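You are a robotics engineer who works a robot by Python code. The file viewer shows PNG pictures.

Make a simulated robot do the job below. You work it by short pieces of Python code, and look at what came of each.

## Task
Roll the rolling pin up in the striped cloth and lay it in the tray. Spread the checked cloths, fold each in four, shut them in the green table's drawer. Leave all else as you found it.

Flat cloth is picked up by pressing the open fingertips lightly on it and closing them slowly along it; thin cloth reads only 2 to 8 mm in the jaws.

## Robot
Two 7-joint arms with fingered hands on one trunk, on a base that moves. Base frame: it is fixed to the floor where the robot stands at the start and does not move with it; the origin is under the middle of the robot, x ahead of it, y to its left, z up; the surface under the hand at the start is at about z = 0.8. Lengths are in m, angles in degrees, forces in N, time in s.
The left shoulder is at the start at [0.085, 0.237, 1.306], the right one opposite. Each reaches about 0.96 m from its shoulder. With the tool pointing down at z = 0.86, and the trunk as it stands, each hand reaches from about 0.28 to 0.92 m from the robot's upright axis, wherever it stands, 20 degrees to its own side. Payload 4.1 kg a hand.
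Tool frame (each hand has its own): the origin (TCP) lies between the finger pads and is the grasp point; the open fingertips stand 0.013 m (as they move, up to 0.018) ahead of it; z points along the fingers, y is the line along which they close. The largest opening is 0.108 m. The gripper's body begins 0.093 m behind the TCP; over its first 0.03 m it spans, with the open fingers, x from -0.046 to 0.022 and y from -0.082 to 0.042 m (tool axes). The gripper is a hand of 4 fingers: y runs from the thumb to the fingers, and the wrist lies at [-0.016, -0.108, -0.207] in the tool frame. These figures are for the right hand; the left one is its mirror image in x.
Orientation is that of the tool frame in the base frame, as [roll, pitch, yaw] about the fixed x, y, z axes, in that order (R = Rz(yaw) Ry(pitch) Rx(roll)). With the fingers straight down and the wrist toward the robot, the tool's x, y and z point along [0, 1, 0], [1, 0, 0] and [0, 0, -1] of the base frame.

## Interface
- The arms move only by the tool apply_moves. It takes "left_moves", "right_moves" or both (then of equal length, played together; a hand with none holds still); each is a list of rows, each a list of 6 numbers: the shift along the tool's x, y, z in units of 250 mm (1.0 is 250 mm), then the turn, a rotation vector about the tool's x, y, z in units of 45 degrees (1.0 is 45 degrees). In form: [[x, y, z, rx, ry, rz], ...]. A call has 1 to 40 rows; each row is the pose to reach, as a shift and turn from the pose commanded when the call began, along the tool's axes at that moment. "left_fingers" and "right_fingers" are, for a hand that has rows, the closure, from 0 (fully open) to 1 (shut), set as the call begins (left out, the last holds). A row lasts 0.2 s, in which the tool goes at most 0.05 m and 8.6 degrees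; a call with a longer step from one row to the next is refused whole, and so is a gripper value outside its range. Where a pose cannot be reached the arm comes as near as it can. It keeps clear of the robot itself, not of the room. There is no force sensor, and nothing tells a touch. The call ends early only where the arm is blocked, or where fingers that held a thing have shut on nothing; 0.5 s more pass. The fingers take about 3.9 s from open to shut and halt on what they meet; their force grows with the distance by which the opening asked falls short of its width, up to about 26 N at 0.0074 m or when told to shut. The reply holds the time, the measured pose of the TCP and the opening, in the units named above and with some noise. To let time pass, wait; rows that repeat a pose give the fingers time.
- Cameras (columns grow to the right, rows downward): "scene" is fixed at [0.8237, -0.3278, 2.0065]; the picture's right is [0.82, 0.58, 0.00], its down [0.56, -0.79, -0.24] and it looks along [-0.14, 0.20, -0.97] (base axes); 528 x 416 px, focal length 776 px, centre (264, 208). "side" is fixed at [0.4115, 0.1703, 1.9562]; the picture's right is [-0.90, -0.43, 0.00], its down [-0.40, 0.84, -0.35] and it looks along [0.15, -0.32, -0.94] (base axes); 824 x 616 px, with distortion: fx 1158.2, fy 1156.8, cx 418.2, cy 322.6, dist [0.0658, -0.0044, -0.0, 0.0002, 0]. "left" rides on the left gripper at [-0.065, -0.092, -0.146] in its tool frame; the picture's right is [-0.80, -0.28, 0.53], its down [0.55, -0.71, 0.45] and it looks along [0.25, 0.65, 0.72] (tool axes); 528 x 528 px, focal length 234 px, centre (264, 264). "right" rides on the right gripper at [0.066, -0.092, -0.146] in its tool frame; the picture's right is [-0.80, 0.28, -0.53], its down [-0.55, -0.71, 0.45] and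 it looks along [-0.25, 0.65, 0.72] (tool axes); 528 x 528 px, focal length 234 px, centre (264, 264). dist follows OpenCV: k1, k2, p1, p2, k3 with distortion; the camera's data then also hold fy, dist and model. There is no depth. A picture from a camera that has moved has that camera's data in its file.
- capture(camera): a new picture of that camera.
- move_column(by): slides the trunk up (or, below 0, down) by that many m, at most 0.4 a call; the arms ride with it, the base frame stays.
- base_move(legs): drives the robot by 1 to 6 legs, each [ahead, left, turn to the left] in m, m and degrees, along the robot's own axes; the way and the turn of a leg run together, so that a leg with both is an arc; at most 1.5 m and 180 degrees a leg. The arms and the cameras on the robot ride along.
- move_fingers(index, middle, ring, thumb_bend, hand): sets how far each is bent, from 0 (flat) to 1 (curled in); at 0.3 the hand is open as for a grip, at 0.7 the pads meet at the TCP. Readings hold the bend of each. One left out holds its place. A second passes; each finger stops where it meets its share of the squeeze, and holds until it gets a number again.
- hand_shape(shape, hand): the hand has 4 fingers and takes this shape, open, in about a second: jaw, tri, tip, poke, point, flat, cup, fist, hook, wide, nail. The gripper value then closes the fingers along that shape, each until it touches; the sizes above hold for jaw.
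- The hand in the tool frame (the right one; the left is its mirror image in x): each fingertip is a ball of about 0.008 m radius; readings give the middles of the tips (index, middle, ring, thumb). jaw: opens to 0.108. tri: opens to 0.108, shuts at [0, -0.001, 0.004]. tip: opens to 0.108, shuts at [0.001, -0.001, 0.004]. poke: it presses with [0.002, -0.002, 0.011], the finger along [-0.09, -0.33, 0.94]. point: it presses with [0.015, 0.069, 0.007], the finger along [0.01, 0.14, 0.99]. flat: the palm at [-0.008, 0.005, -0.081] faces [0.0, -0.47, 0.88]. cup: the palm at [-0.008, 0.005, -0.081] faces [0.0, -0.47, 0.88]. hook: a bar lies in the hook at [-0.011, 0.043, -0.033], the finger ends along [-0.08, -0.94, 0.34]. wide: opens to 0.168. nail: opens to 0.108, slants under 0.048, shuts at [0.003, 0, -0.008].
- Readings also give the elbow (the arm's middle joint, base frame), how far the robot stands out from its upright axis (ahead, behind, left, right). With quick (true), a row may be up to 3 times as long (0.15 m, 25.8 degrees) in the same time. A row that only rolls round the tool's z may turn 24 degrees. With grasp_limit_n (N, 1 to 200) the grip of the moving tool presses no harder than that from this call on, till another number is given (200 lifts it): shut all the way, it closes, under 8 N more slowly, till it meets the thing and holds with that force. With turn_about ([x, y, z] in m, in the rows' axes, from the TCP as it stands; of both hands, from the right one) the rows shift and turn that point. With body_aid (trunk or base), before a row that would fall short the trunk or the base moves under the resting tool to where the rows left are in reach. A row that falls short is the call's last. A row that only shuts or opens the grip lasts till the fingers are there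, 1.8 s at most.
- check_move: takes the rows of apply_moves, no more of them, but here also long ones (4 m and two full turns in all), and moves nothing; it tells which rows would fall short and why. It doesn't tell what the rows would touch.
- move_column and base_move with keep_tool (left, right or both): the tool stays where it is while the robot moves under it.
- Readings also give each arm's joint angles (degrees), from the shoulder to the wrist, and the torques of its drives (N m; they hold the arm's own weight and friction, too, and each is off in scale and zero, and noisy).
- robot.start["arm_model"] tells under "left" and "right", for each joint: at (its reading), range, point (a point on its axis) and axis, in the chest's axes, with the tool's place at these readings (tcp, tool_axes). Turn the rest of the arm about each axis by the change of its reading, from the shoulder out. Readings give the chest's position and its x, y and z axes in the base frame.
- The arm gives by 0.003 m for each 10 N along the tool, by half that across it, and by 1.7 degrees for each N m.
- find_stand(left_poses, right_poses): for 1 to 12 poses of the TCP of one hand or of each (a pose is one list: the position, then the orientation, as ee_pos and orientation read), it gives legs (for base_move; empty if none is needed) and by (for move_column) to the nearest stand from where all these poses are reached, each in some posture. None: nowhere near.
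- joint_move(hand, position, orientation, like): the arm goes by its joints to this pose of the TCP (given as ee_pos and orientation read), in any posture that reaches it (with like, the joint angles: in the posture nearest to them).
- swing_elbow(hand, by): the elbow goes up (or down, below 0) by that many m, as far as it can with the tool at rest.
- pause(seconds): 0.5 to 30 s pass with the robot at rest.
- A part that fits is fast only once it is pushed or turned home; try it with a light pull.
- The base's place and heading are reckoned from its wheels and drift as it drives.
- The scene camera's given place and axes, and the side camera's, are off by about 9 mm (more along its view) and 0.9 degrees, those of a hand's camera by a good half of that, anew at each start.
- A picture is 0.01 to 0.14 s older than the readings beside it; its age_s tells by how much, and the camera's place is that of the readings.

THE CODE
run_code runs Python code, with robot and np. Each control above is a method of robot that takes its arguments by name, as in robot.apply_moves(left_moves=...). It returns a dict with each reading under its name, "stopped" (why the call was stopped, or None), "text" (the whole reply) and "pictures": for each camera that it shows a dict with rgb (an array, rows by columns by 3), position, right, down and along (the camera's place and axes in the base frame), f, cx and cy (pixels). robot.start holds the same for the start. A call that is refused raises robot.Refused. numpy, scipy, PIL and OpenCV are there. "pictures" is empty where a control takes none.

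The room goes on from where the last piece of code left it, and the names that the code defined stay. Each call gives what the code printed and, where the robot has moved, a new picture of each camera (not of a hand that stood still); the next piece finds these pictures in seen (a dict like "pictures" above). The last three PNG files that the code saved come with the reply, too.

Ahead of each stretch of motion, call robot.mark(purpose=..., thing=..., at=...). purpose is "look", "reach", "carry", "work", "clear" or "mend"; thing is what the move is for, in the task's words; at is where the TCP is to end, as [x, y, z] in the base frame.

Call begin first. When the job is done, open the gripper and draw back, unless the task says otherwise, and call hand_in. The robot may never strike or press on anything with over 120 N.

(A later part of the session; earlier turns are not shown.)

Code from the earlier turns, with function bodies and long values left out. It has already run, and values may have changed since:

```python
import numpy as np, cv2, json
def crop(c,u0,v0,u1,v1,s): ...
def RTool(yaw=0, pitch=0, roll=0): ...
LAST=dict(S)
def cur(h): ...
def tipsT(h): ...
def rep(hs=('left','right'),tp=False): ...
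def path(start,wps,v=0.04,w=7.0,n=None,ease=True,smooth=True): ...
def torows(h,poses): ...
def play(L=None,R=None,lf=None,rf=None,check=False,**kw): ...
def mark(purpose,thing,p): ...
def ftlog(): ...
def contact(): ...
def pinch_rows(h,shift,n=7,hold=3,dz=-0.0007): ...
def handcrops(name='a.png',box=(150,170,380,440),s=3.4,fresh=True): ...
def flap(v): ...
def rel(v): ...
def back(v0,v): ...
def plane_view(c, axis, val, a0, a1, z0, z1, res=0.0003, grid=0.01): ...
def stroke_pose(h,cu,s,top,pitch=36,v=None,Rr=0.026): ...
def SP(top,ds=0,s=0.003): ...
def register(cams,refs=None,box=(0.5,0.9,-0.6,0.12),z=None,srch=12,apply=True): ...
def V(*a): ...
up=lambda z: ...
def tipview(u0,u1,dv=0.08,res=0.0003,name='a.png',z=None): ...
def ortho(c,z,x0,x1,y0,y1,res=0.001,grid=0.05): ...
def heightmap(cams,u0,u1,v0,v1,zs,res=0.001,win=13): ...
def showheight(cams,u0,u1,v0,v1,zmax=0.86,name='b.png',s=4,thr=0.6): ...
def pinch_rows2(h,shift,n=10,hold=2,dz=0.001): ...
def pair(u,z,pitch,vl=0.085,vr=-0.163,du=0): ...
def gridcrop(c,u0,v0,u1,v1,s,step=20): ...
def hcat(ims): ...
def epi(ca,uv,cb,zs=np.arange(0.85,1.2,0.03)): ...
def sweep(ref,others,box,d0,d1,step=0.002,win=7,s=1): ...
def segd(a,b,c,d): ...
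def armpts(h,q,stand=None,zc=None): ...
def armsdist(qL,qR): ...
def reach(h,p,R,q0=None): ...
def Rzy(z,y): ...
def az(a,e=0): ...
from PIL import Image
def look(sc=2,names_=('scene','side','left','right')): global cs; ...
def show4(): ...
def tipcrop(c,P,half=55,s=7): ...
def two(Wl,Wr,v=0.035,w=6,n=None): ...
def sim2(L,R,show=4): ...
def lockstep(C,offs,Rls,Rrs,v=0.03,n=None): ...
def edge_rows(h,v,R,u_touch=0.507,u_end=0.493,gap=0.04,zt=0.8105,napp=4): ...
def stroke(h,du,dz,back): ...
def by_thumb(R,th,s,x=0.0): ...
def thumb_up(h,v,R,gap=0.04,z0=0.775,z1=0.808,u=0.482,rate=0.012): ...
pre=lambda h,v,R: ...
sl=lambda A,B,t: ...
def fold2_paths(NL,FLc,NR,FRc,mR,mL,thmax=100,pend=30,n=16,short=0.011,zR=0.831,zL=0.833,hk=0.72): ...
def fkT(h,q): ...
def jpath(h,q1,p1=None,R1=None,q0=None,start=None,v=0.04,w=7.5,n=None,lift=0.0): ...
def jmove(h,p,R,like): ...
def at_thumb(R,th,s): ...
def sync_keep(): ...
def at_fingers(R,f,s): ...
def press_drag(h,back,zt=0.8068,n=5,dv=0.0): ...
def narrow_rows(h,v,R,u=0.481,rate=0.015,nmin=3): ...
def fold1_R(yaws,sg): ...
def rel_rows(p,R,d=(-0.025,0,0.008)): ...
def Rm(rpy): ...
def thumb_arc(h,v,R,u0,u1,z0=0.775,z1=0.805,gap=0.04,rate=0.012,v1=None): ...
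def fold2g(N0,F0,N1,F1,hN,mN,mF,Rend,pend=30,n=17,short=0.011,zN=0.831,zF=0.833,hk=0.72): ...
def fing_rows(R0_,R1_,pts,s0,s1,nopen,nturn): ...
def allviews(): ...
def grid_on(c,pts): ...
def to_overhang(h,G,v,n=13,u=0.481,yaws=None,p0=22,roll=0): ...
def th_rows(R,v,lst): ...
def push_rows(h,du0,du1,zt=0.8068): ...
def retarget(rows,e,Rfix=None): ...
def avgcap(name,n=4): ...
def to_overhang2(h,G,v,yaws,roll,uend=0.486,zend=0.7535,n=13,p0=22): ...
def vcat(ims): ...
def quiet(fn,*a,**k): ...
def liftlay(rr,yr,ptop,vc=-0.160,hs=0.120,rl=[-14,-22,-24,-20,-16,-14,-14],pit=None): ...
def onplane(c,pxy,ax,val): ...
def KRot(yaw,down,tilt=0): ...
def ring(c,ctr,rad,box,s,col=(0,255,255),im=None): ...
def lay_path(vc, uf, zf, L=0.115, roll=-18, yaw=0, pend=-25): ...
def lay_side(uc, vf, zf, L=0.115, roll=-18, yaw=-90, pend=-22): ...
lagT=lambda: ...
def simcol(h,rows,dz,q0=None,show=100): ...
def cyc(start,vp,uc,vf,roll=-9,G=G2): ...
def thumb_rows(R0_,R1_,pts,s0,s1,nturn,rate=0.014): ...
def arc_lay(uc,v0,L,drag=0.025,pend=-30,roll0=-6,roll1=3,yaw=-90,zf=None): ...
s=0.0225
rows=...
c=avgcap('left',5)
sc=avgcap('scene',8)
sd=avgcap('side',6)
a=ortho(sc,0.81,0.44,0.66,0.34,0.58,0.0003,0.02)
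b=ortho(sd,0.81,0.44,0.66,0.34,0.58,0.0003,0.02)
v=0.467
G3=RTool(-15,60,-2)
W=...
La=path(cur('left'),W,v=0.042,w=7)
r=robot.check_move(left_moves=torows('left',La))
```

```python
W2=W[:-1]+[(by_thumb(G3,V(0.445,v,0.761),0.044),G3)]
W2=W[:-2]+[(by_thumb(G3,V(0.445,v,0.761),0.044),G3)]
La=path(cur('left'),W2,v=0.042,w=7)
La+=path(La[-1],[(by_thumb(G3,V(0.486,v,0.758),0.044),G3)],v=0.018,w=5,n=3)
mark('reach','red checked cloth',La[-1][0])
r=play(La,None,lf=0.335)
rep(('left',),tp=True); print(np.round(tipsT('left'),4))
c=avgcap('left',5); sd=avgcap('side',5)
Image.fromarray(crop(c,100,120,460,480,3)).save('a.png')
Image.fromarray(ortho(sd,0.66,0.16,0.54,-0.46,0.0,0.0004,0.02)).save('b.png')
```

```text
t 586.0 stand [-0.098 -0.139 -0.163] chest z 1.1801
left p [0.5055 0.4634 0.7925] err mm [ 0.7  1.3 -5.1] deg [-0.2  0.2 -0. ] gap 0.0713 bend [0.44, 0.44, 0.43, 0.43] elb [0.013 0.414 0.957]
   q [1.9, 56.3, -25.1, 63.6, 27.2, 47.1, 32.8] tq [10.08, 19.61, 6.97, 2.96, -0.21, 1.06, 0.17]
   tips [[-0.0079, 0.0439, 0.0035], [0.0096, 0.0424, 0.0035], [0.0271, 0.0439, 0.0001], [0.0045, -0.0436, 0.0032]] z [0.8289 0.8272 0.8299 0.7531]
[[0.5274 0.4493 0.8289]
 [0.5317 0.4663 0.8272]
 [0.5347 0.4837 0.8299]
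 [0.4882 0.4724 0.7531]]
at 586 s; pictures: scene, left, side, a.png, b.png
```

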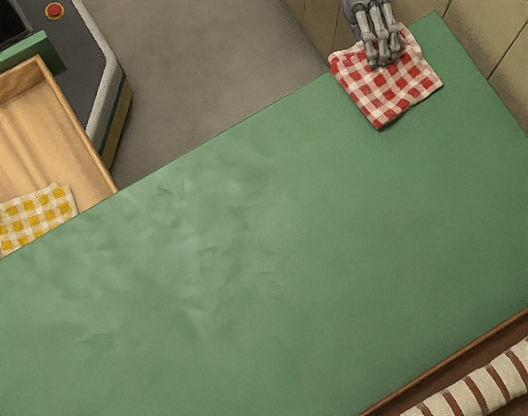

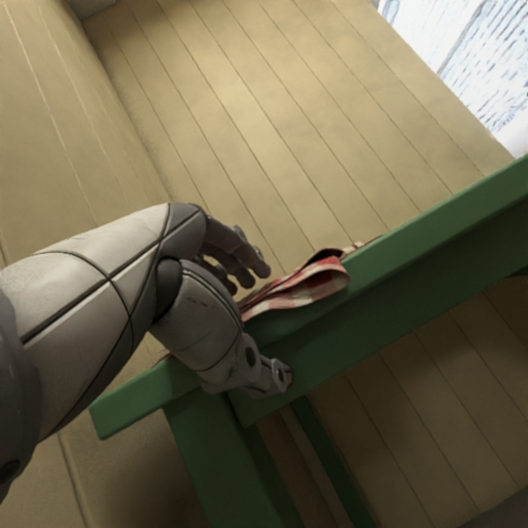

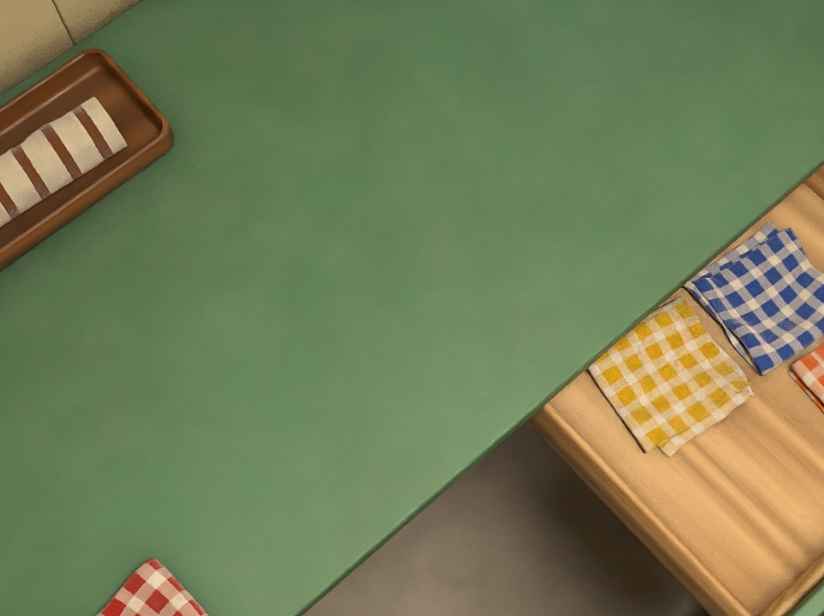

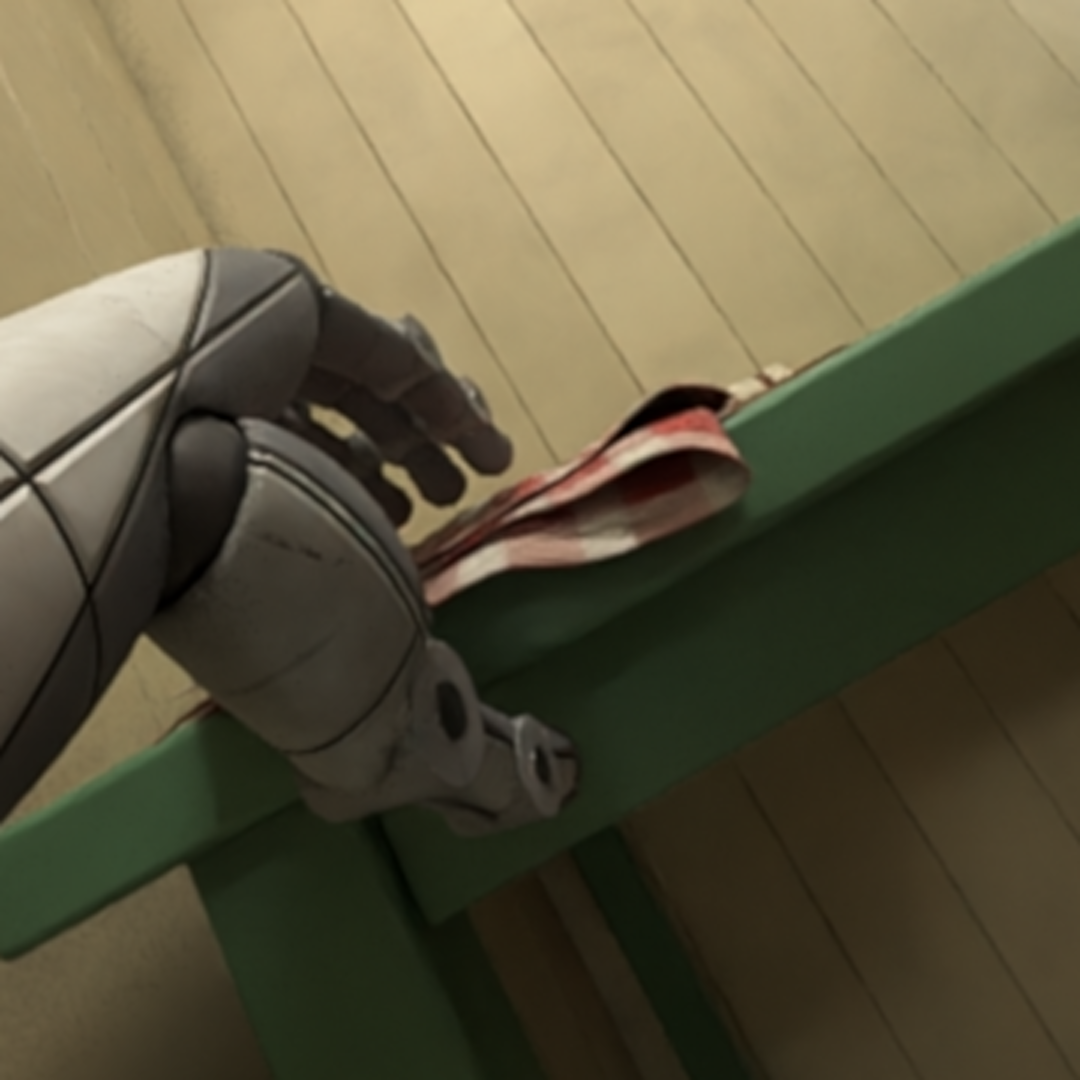

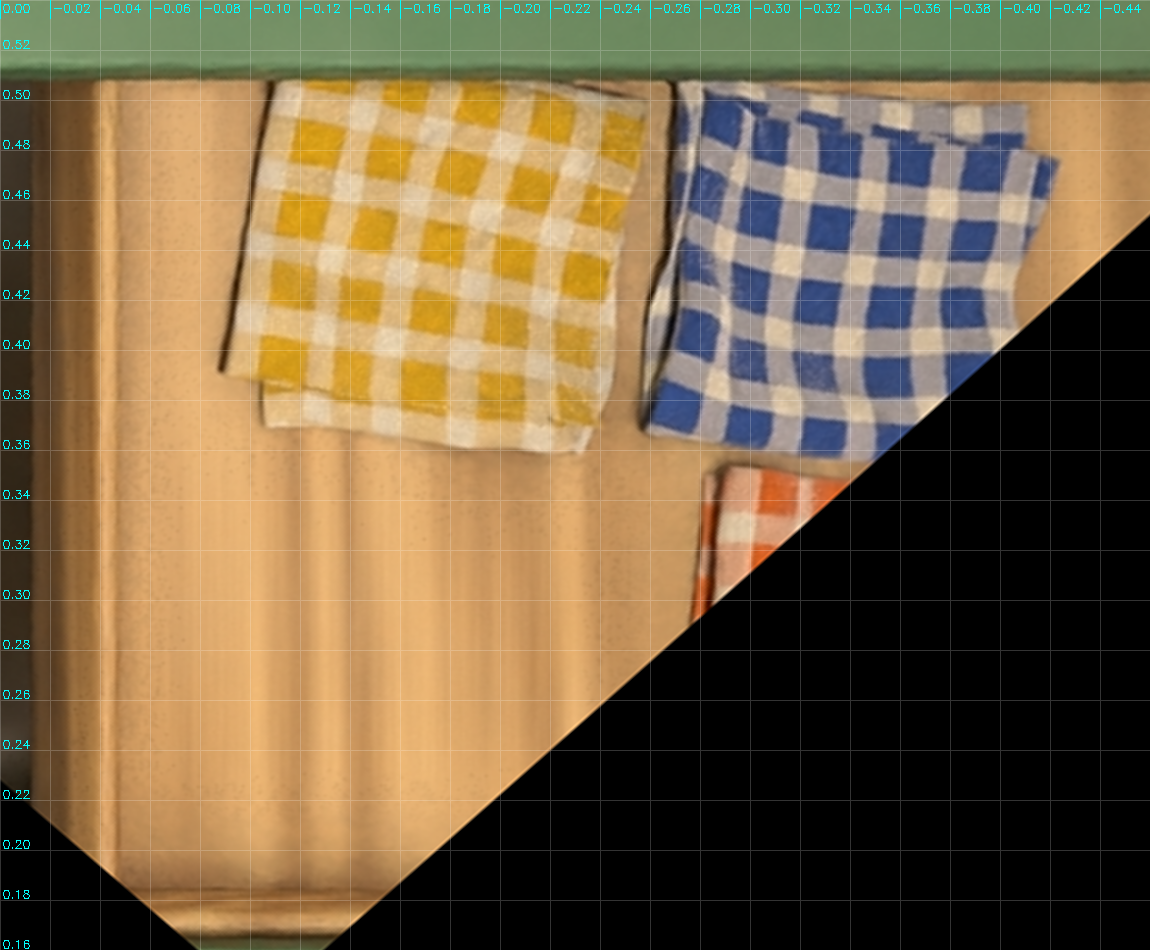

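```python
rows=press_drag('left',0.021,zt=0.8105,n=5)
mark('work','red checked cloth',rows[-1][0])
r=play(rows,None)
rep(('left',),tp=True); print(np.round(tipsT('left'),4))
c=avgcap('left',5); sc=avgcap('scene',8)
Image.fromarray(hcat([crop(c,120,160,400,440,3),ortho(sc,0.81,0.42,0.66,0.34,0.58,0.0003,0.02)])).save('a.png')
```

```text
t 588.1 stand [-0.098 -0.139 -0.163] chest z 1.1801
left p [0.4843 0.4631 0.7754] err mm [ 0.5  1.1 -4.7] deg [-0.2  0.2 -0. ] gap 0.0713 bend [0.44, 0.44, 0.43, 0.43] elb [-0.001  0.412  0.951]
   q [-0.4, 55.4, -24.7, 63.3, 27.0, 49.1, 31.7] tq [9.26, 20.03, 6.81, 2.51, -0.17, 1.2, 0.25]
   tips [[-0.0079, 0.0439, 0.0035], [0.0096, 0.0424, 0.0035], [0.0271, 0.0439, 0.0001], [0.0045, -0.0436, 0.0032]] z [0.8118 0.8101 0.8128 0.736 ]
[[0.5062 0.4491 0.8118]
 [0.5105 0.466  0.8101]
 [0.5135 0.4835 0.8128]
 [0.467  0.4722 0.736 ]]
at 588 s; pictures: scene, left, side, a.png
```

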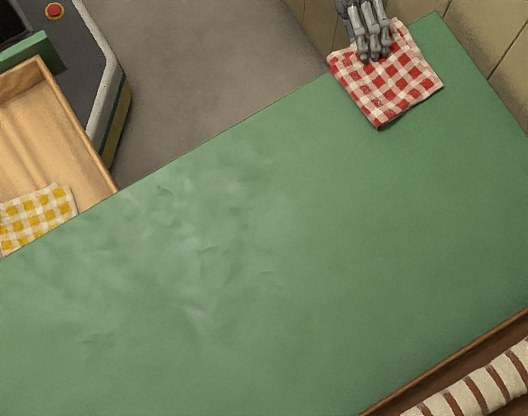

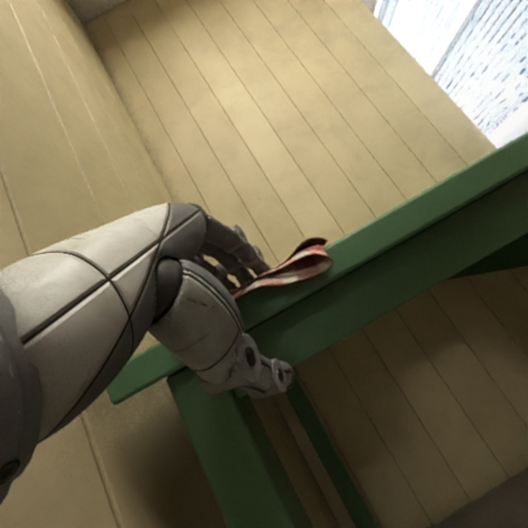

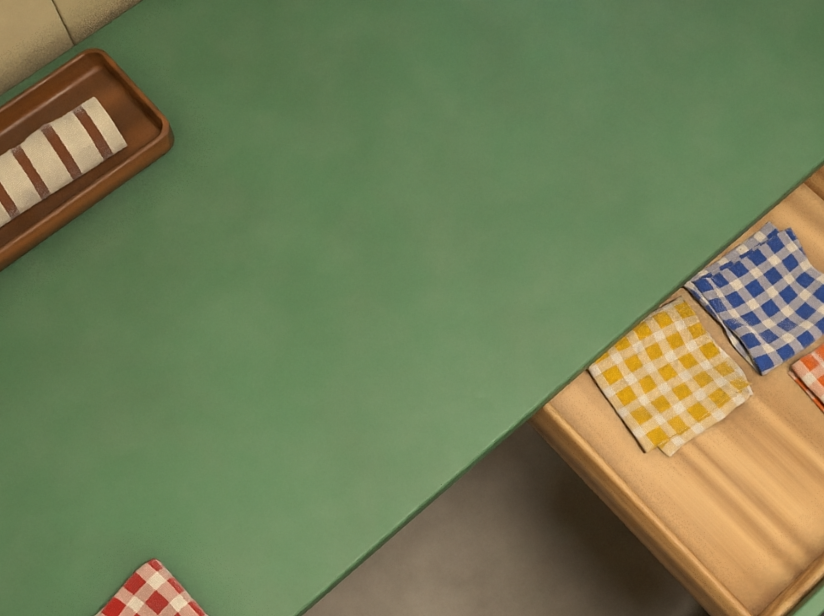

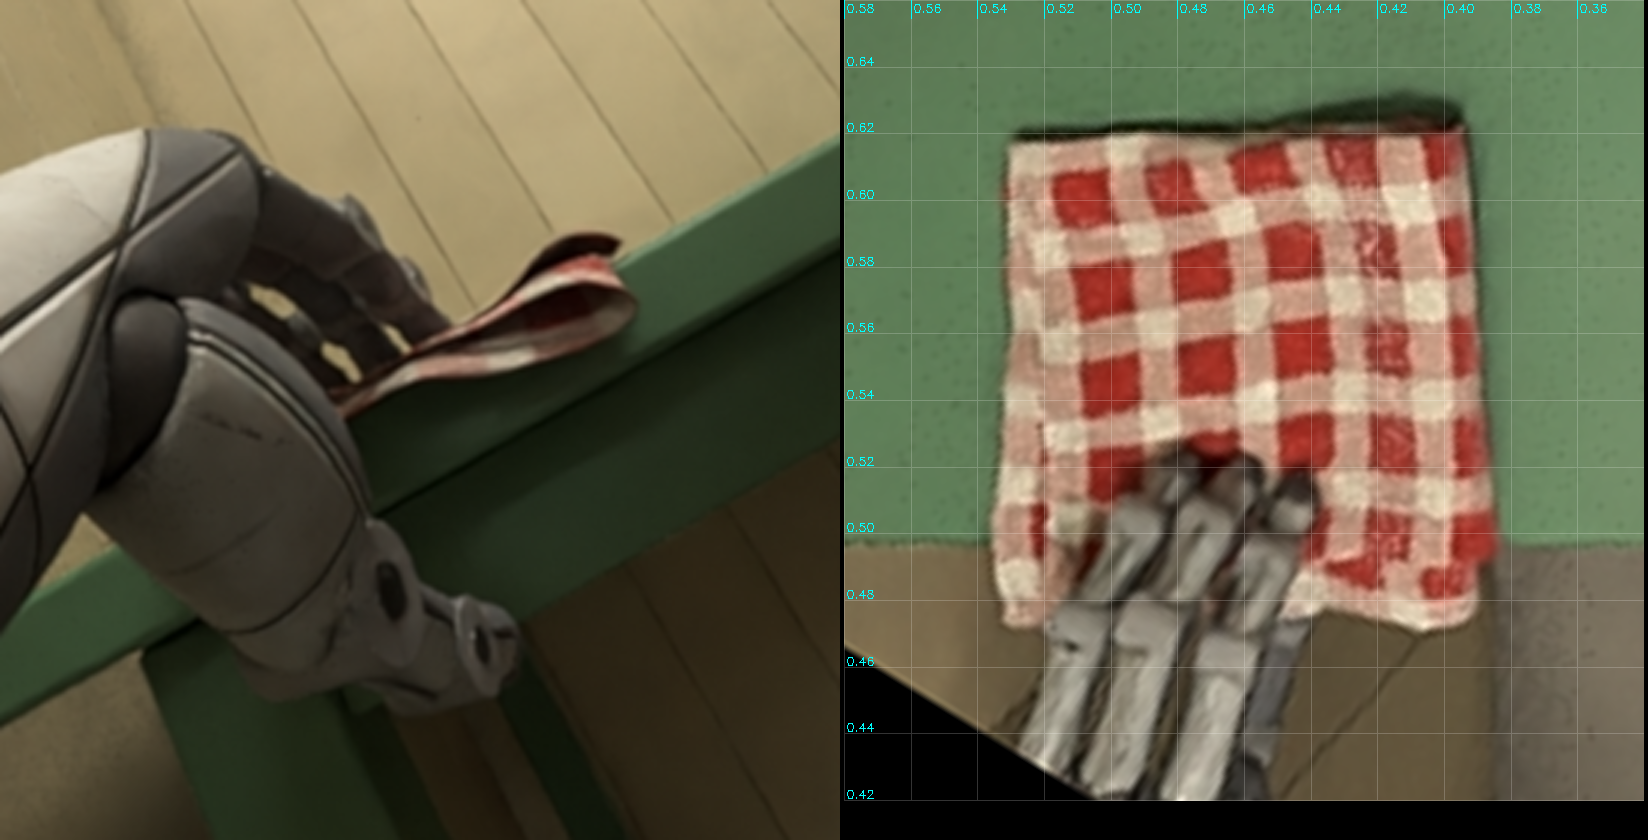

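```python
p,R=cur('left'); dz=0.8066-tipsT('left')[:2,2].mean()
a=p+V(0.023,0,0)
rows=[(p+V(0.003,0,0.007),R),(p+V(0.013,0,0.011),R),(a+V(-0.001,0,0.008),R),(a+up(dz*0.3),R),(a+up(dz),R),(a+up(dz),R)]
w=np.ones(5); w[0]=0.6; w[-1]=0.5
rows+=[(a+up(dz)+V(-0.021*t_,0,0),R) for t_ in np.cumsum(w)/w.sum()]
mark('mend','red checked cloth',rows[-1][0])
r=play(rows,None)
rep(('left',),tp=True); print(np.round(tipsT('left'),4))
c=avgcap('left',5); sc=avgcap('scene',8)
Image.fromarray(hcat([crop(c,120,160,400,440,3),ortho(sc,0.81,0.42,0.66,0.34,0.58,0.0003,0.02)])).save('a.png')
```

```text
t 590.9 stand [-0.098 -0.138 -0.163] chest z 1.1801
left p [0.4865 0.4626 0.773 ] err mm [ 0.7  0.5 -2.7] deg [-0.1 -0.1 -0. ] gap 0.0715 bend [0.44, 0.43, 0.43, 0.43] elb [0.004 0.409 0.948]
   q [0.3, 54.8, -25.1, 62.1, 26.7, 49.8, 31.8] tq [6.45, 18.09, 5.34, 1.32, -0.55, 0.31, 0.04]
   tips [[-0.0089, 0.043, 0.0038], [0.0089, 0.0436, 0.0039], [0.0271, 0.0439, 0.0001], [0.0045, -0.0436, 0.0032]] z [0.8085 0.8087 0.8105 0.7335]
[[0.5078 0.4476 0.8085]
 [0.5133 0.4645 0.8087]
 [0.5155 0.4829 0.8105]
 [0.4694 0.4716 0.7335]]
at 591 s; pictures: scene, side, a.png
```

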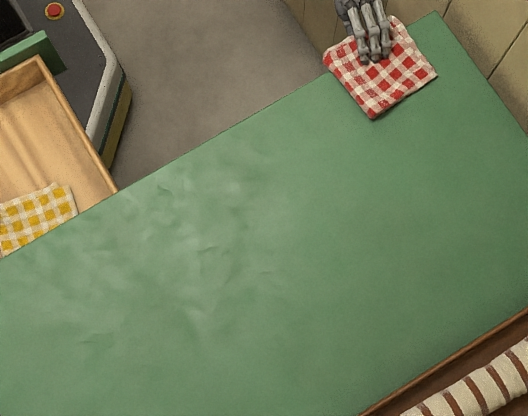

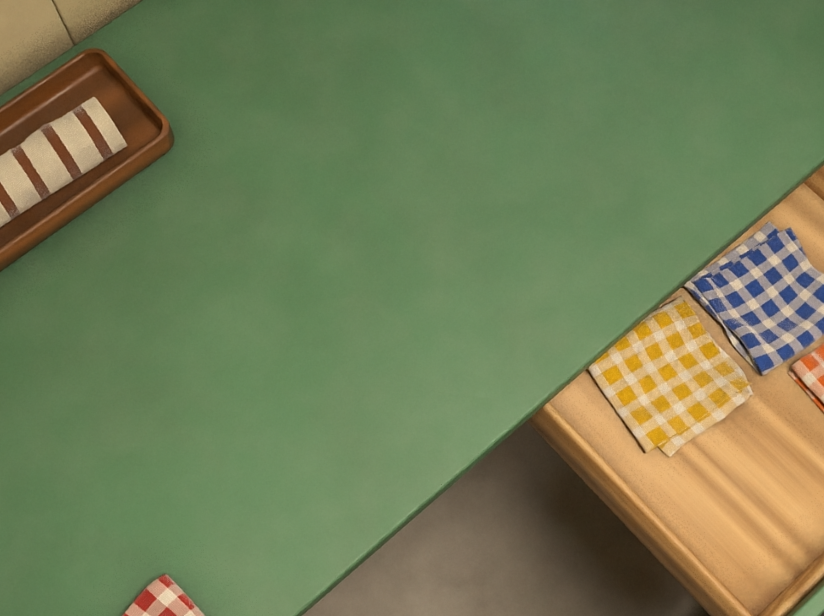

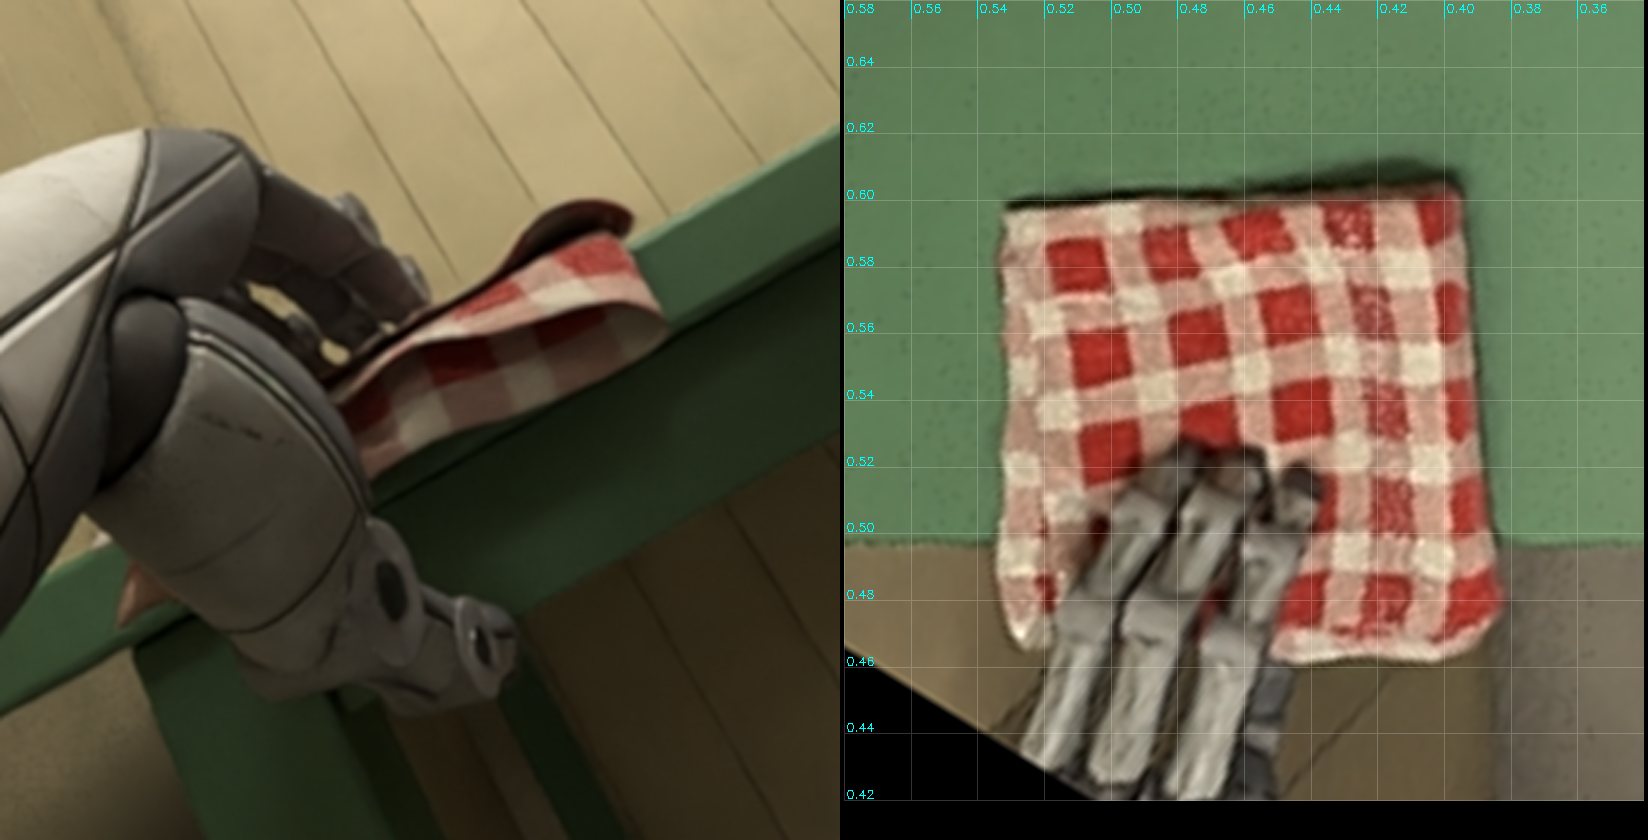

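```python
p,R=cur('left'); SZ=0.0047
e=by_thumb(G3,V(0.485,v,0.757+SZ),0.044)
rows=[(p+V(0.0005,0,0.007),G3),(p+V(0.007,0,0.017),G3),(e+V(-0.003,0,-0.005),G3),(e,G3)]
print(np.round(e-p,4))
mark('reach','red checked cloth',e)
r=play(rows,None)
rep(('left',),tp=True); print(np.round(tipsT('left'),4))
c=avgcap('left',6); sc=avgcap('scene',8)
Image.fromarray(hcat([crop(c,200,210,400,410,5),ortho(sc,0.81,0.42,0.66,0.34,0.58,0.0003,0.02)])).save('a.png')
Image.fromarray(plane_view(c,'u',0.474,0.36,0.56,0.73,0.85,res=0.0002)).save('b.png'); print(np.round(c['position'],3))
```

```text
[ 0.018  -0.      0.0256]
t 592.3 stand [-0.098 -0.139 -0.163] chest z 1.1801
left p [0.5047 0.4632 0.7968] err mm [ 0.9  1.1 -4.5] deg [-0.2  0.3 -0.1] gap 0.0722 bend [0.43, 0.44, 0.43, 0.43] elb [0.01  0.415 0.958]
   q [1.4, 56.5, -24.2, 64.5, 26.7, 46.4, 33.1] tq [10.2, 20.86, 7.7, 2.85, -0.11, 1.14, 0.13]
   tips [[-0.0094, 0.0443, 0.005], [0.0092, 0.0423, 0.0042], [0.0271, 0.0439, 0.0001], [0.0045, -0.0436, 0.0032]] z [0.8328 0.831  0.8341 0.7574]
[[0.5277 0.4472 0.8328]
 [0.5314 0.4655 0.831 ]
 [0.534  0.4835 0.8341]
 [0.4874 0.4722 0.7574]]
[0.319 0.448 0.793]
at 592 s; pictures: scene, left, side, a.png, b.png
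```

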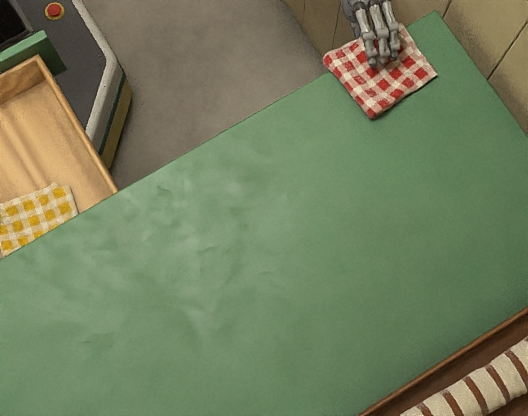

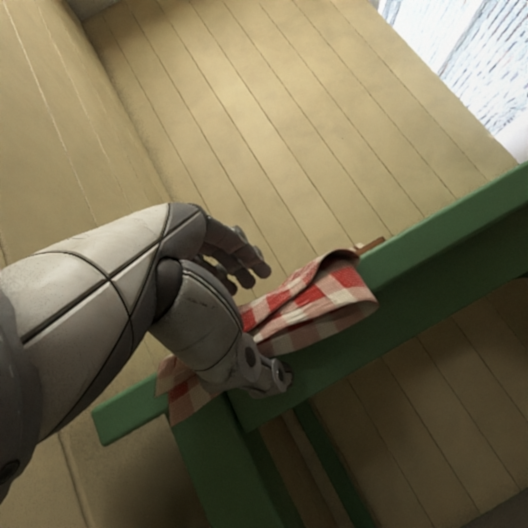

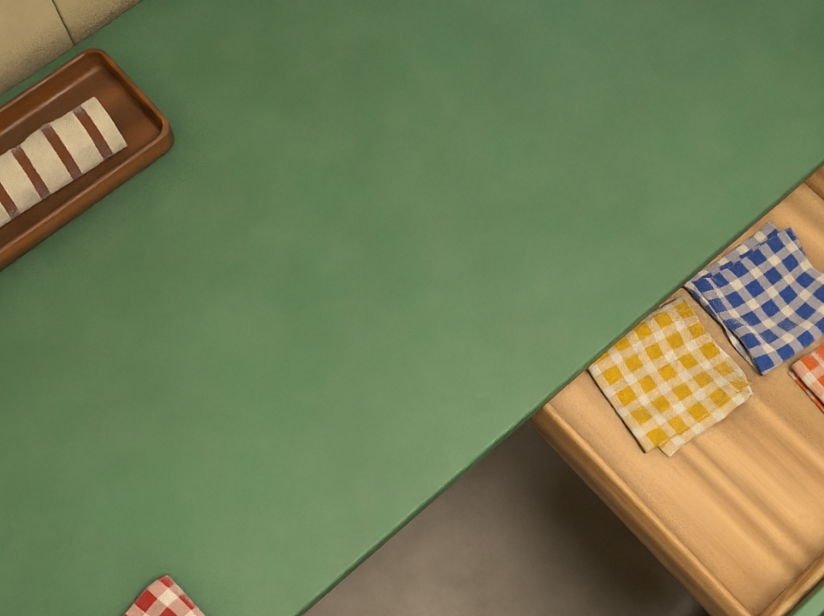

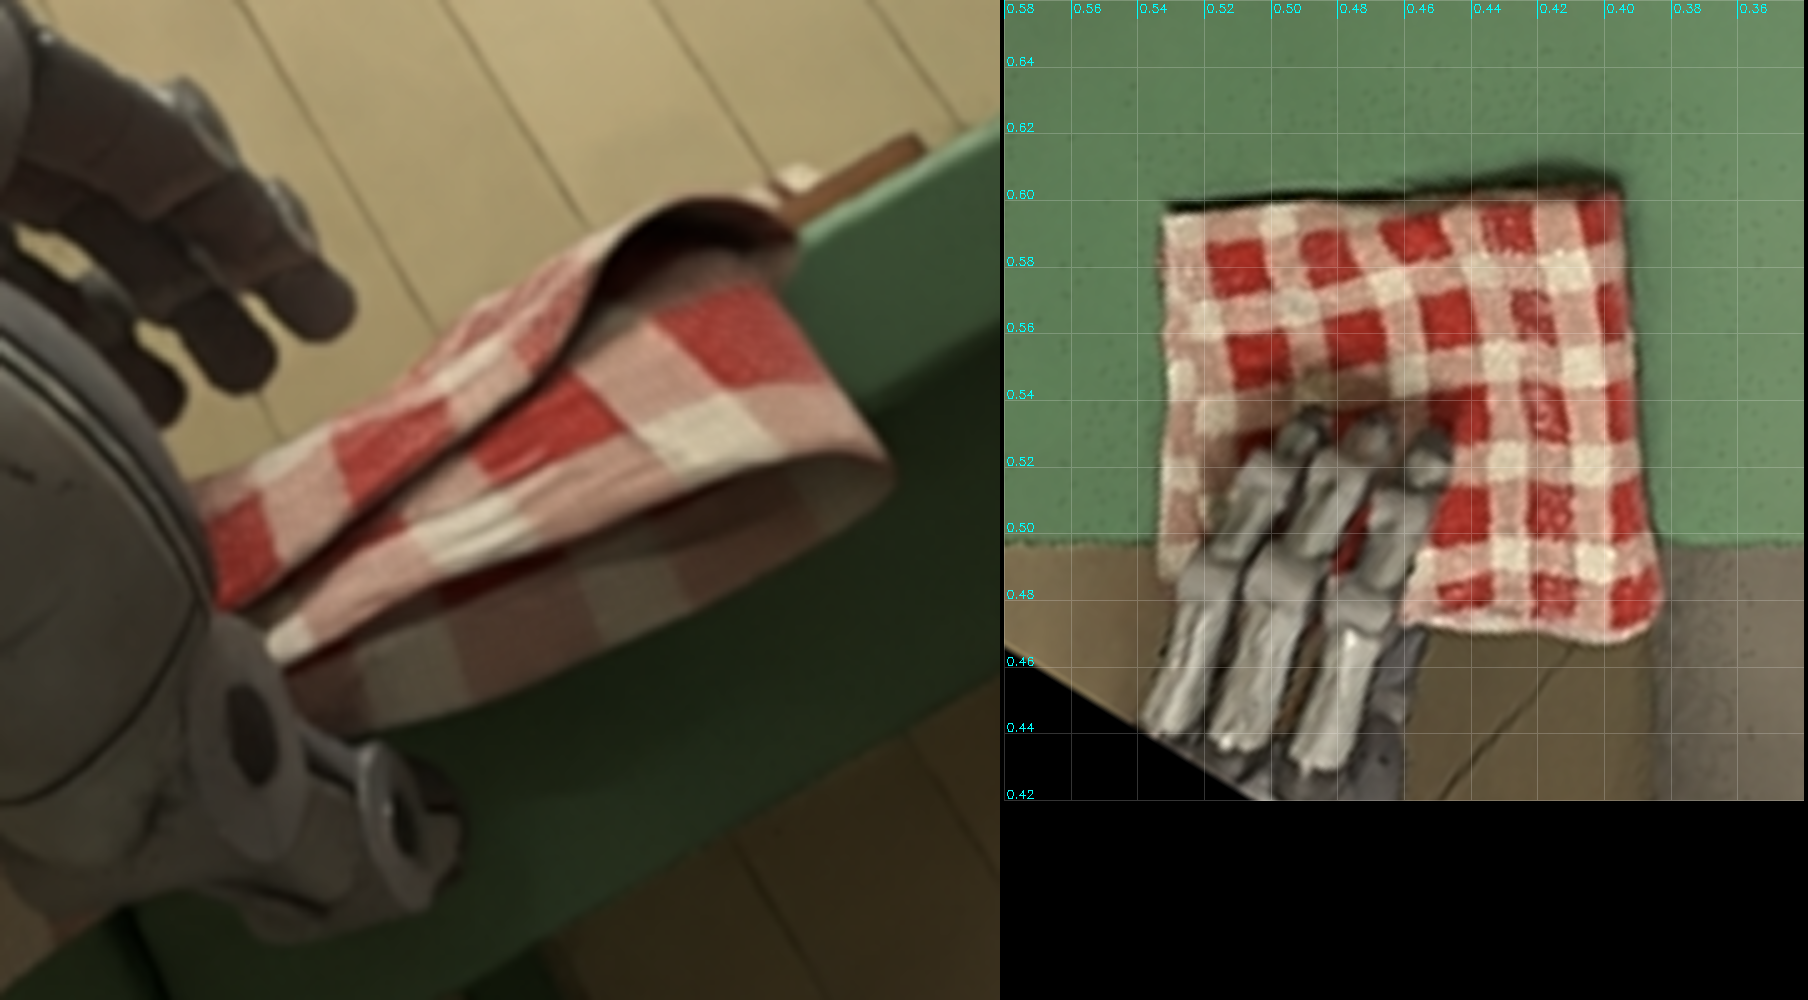

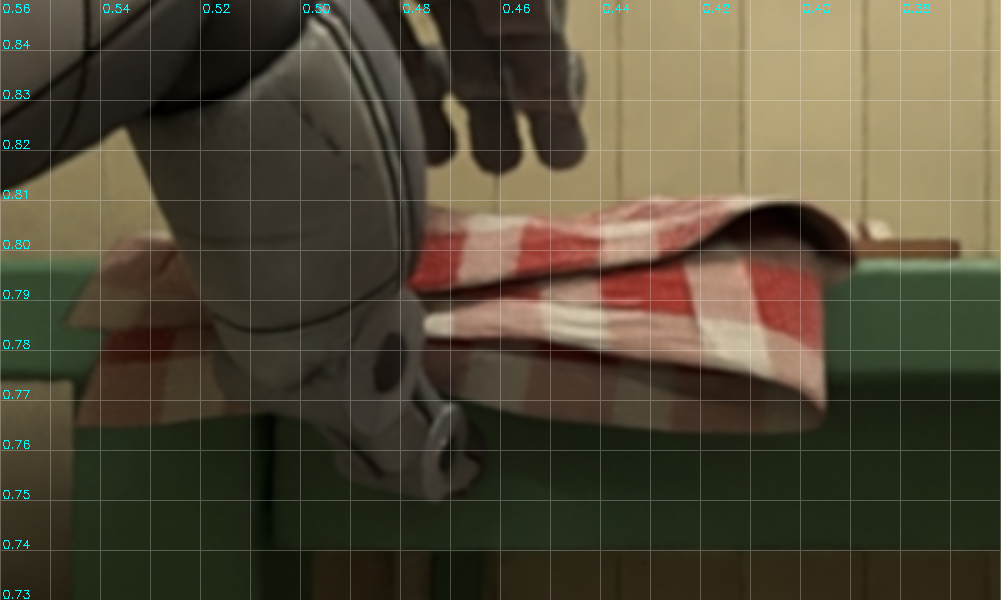

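```python
off=V(-0.002,0,SZ)
pts=[(0.4845,0.7605),(0.481,0.7645),(0.4775,0.7695),(0.4748,0.7755),(0.4735,0.782),(0.4735,0.788),(0.4745,0.793),(0.476,0.797)]
rows=[]
for k,(uu,zz) in enumerate(pts):
    s=max(0.023,0.044-0.0138*(0.2*(k+1)+0.2))
    rows.append((by_thumb(G3,V(uu,v,zz)+off,s),G3))
mark('reach','red checked cloth',rows[-1][0])
r=play(rows,None,lf=0.722)
rep(('left',),tp=True); print(np.round(tipsT('left'),4))
c=avgcap('left',6); sc=avgcap('scene',8)
Image.fromarray(hcat([crop(c,200,210,400,410,5),ortho(sc,0.81,0.42,0.66,0.34,0.58,0.0003,0.02)])).save('a.png')
Image.fromarray(plane_view(c,'u',0.47,0.36,0.56,0.73,0.85,res=0.0002)).save('b.png'); print(np.round(c['position'],3))
```

```text
t 594.5 stand [-0.098 -0.139 -0.163] chest z 1.181
left p [0.4829 0.4656 0.8188] err mm [ 0.3  0.8 -4.3] deg [-0.2  0.2 -0. ] gap 0.0313 bend [0.59, 0.59, 0.59, 0.58] elb [-0.019  0.428  0.974]
   q [-4.0, 59.4, -20.7, 71.9, 28.7, 44.0, 31.9] tq [8.38, 20.03, 7.62, 3.32, -0.17, 1.1, 0.04]
   tips [[-0.0085, 0.0233, 0.0045], [0.0105, 0.0232, 0.0042], [0.0276, 0.0222, 0.0013], [0.001, -0.0229, 0.0025]] z [0.8369 0.8365 0.8368 0.7977]
[[0.4955 0.4533 0.8369]
 [0.5006 0.4716 0.8365]
 [0.5027 0.4889 0.8368]
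 [0.4741 0.4688 0.7977]]
[0.297 0.451 0.815]
at 595 s; pictures: scene, left, side, a.png, b.png
```

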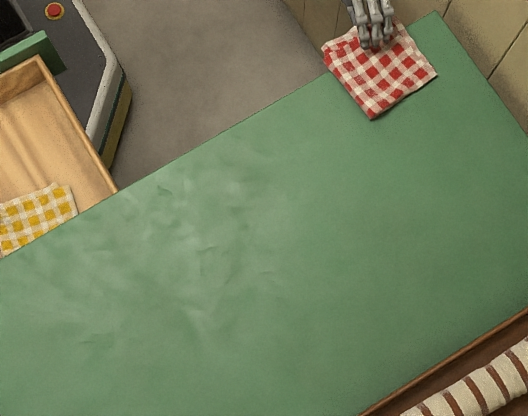

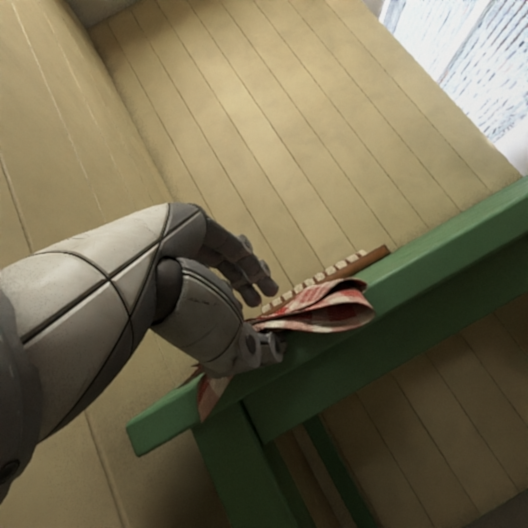

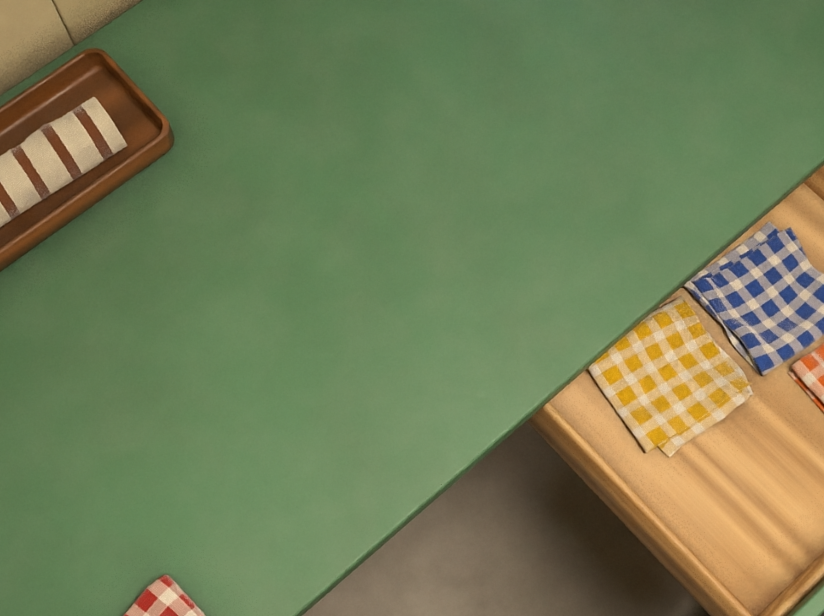

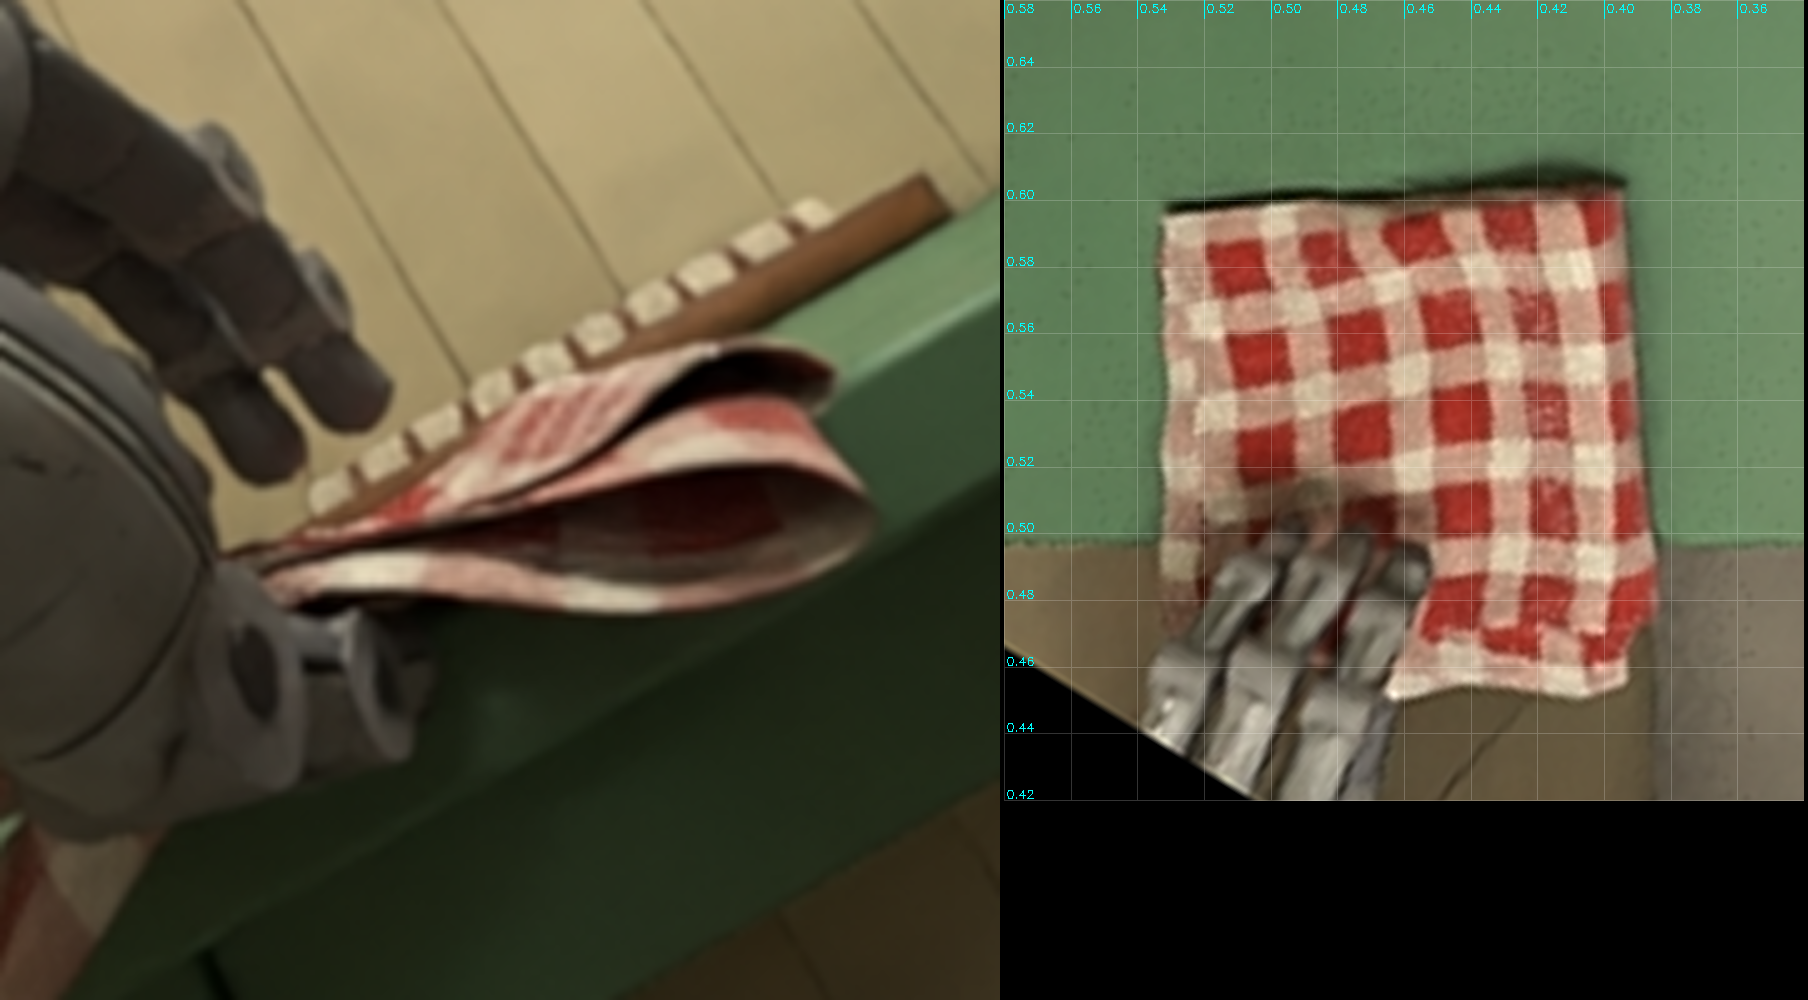

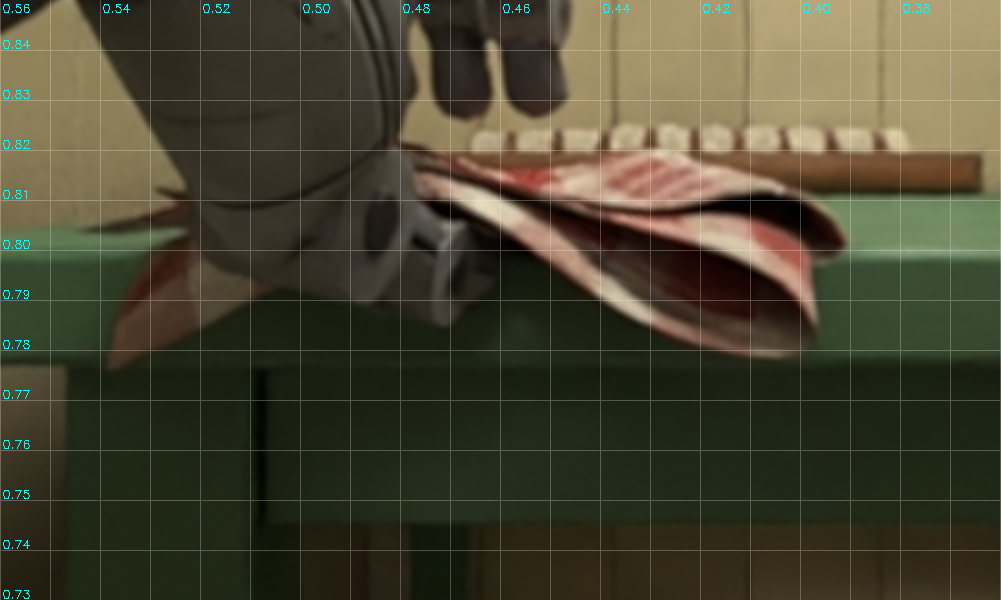

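```python
rows=thumb_arc('left',v,G3,0.474,0.478,z0=0.7975+SZ,z1=0.8115+SZ,gap=0.031,rate=0.0115)
mark('reach','red checked cloth',rows[-1][0])
r=play(rows,None,lf=1,grasp_limit_n=7)
rep(('left',),tp=True); T=tipsT('left'); print(np.round(T,4)); t_=np.array(LAST['left_fingertips']); print('sep',t_[:2,1].mean()-t_[3,1])
c=avgcap('left',6); sc=avgcap('scene',8)
Image.fromarray(hcat([crop(c,180,230,400,430,5),ortho(sc,0.81,0.42,0.66,0.34,0.58,0.0003,0.02)])).save('a.png')
```

```text
t 597.0 stand [-0.098 -0.139 -0.163] chest z 1.181
left p [0.4792 0.4674 0.8189] err mm [ 0.8  0.4 -4. ] deg [-0.2  0.2 -0. ] gap 0.0 bend [0.69, 0.7, 0.72, 0.7] elb [-0.023  0.428  0.975]
   q [-4.6, 59.5, -20.5, 72.0, 28.7, 44.4, 32.0] tq [8.26, 19.17, 7.83, 2.77, -0.22, 1.02, 0.16]
   tips [[-0.0083, 0.003, 0.005], [0.0092, 0.0041, 0.0069], [0.0271, 0.0011, 0.0001], [-0.0008, -0.0128, 0.0048]] z [0.8192 0.8188 0.8192 0.8054]
[[0.4824 0.4578 0.8192]
 [0.4895 0.4739 0.8188]
 [0.4876 0.4932 0.8192]
 [0.4767 0.467  0.8054]]
sep 0.01635
at 597 s; pictures: scene, left, side, a.png
```

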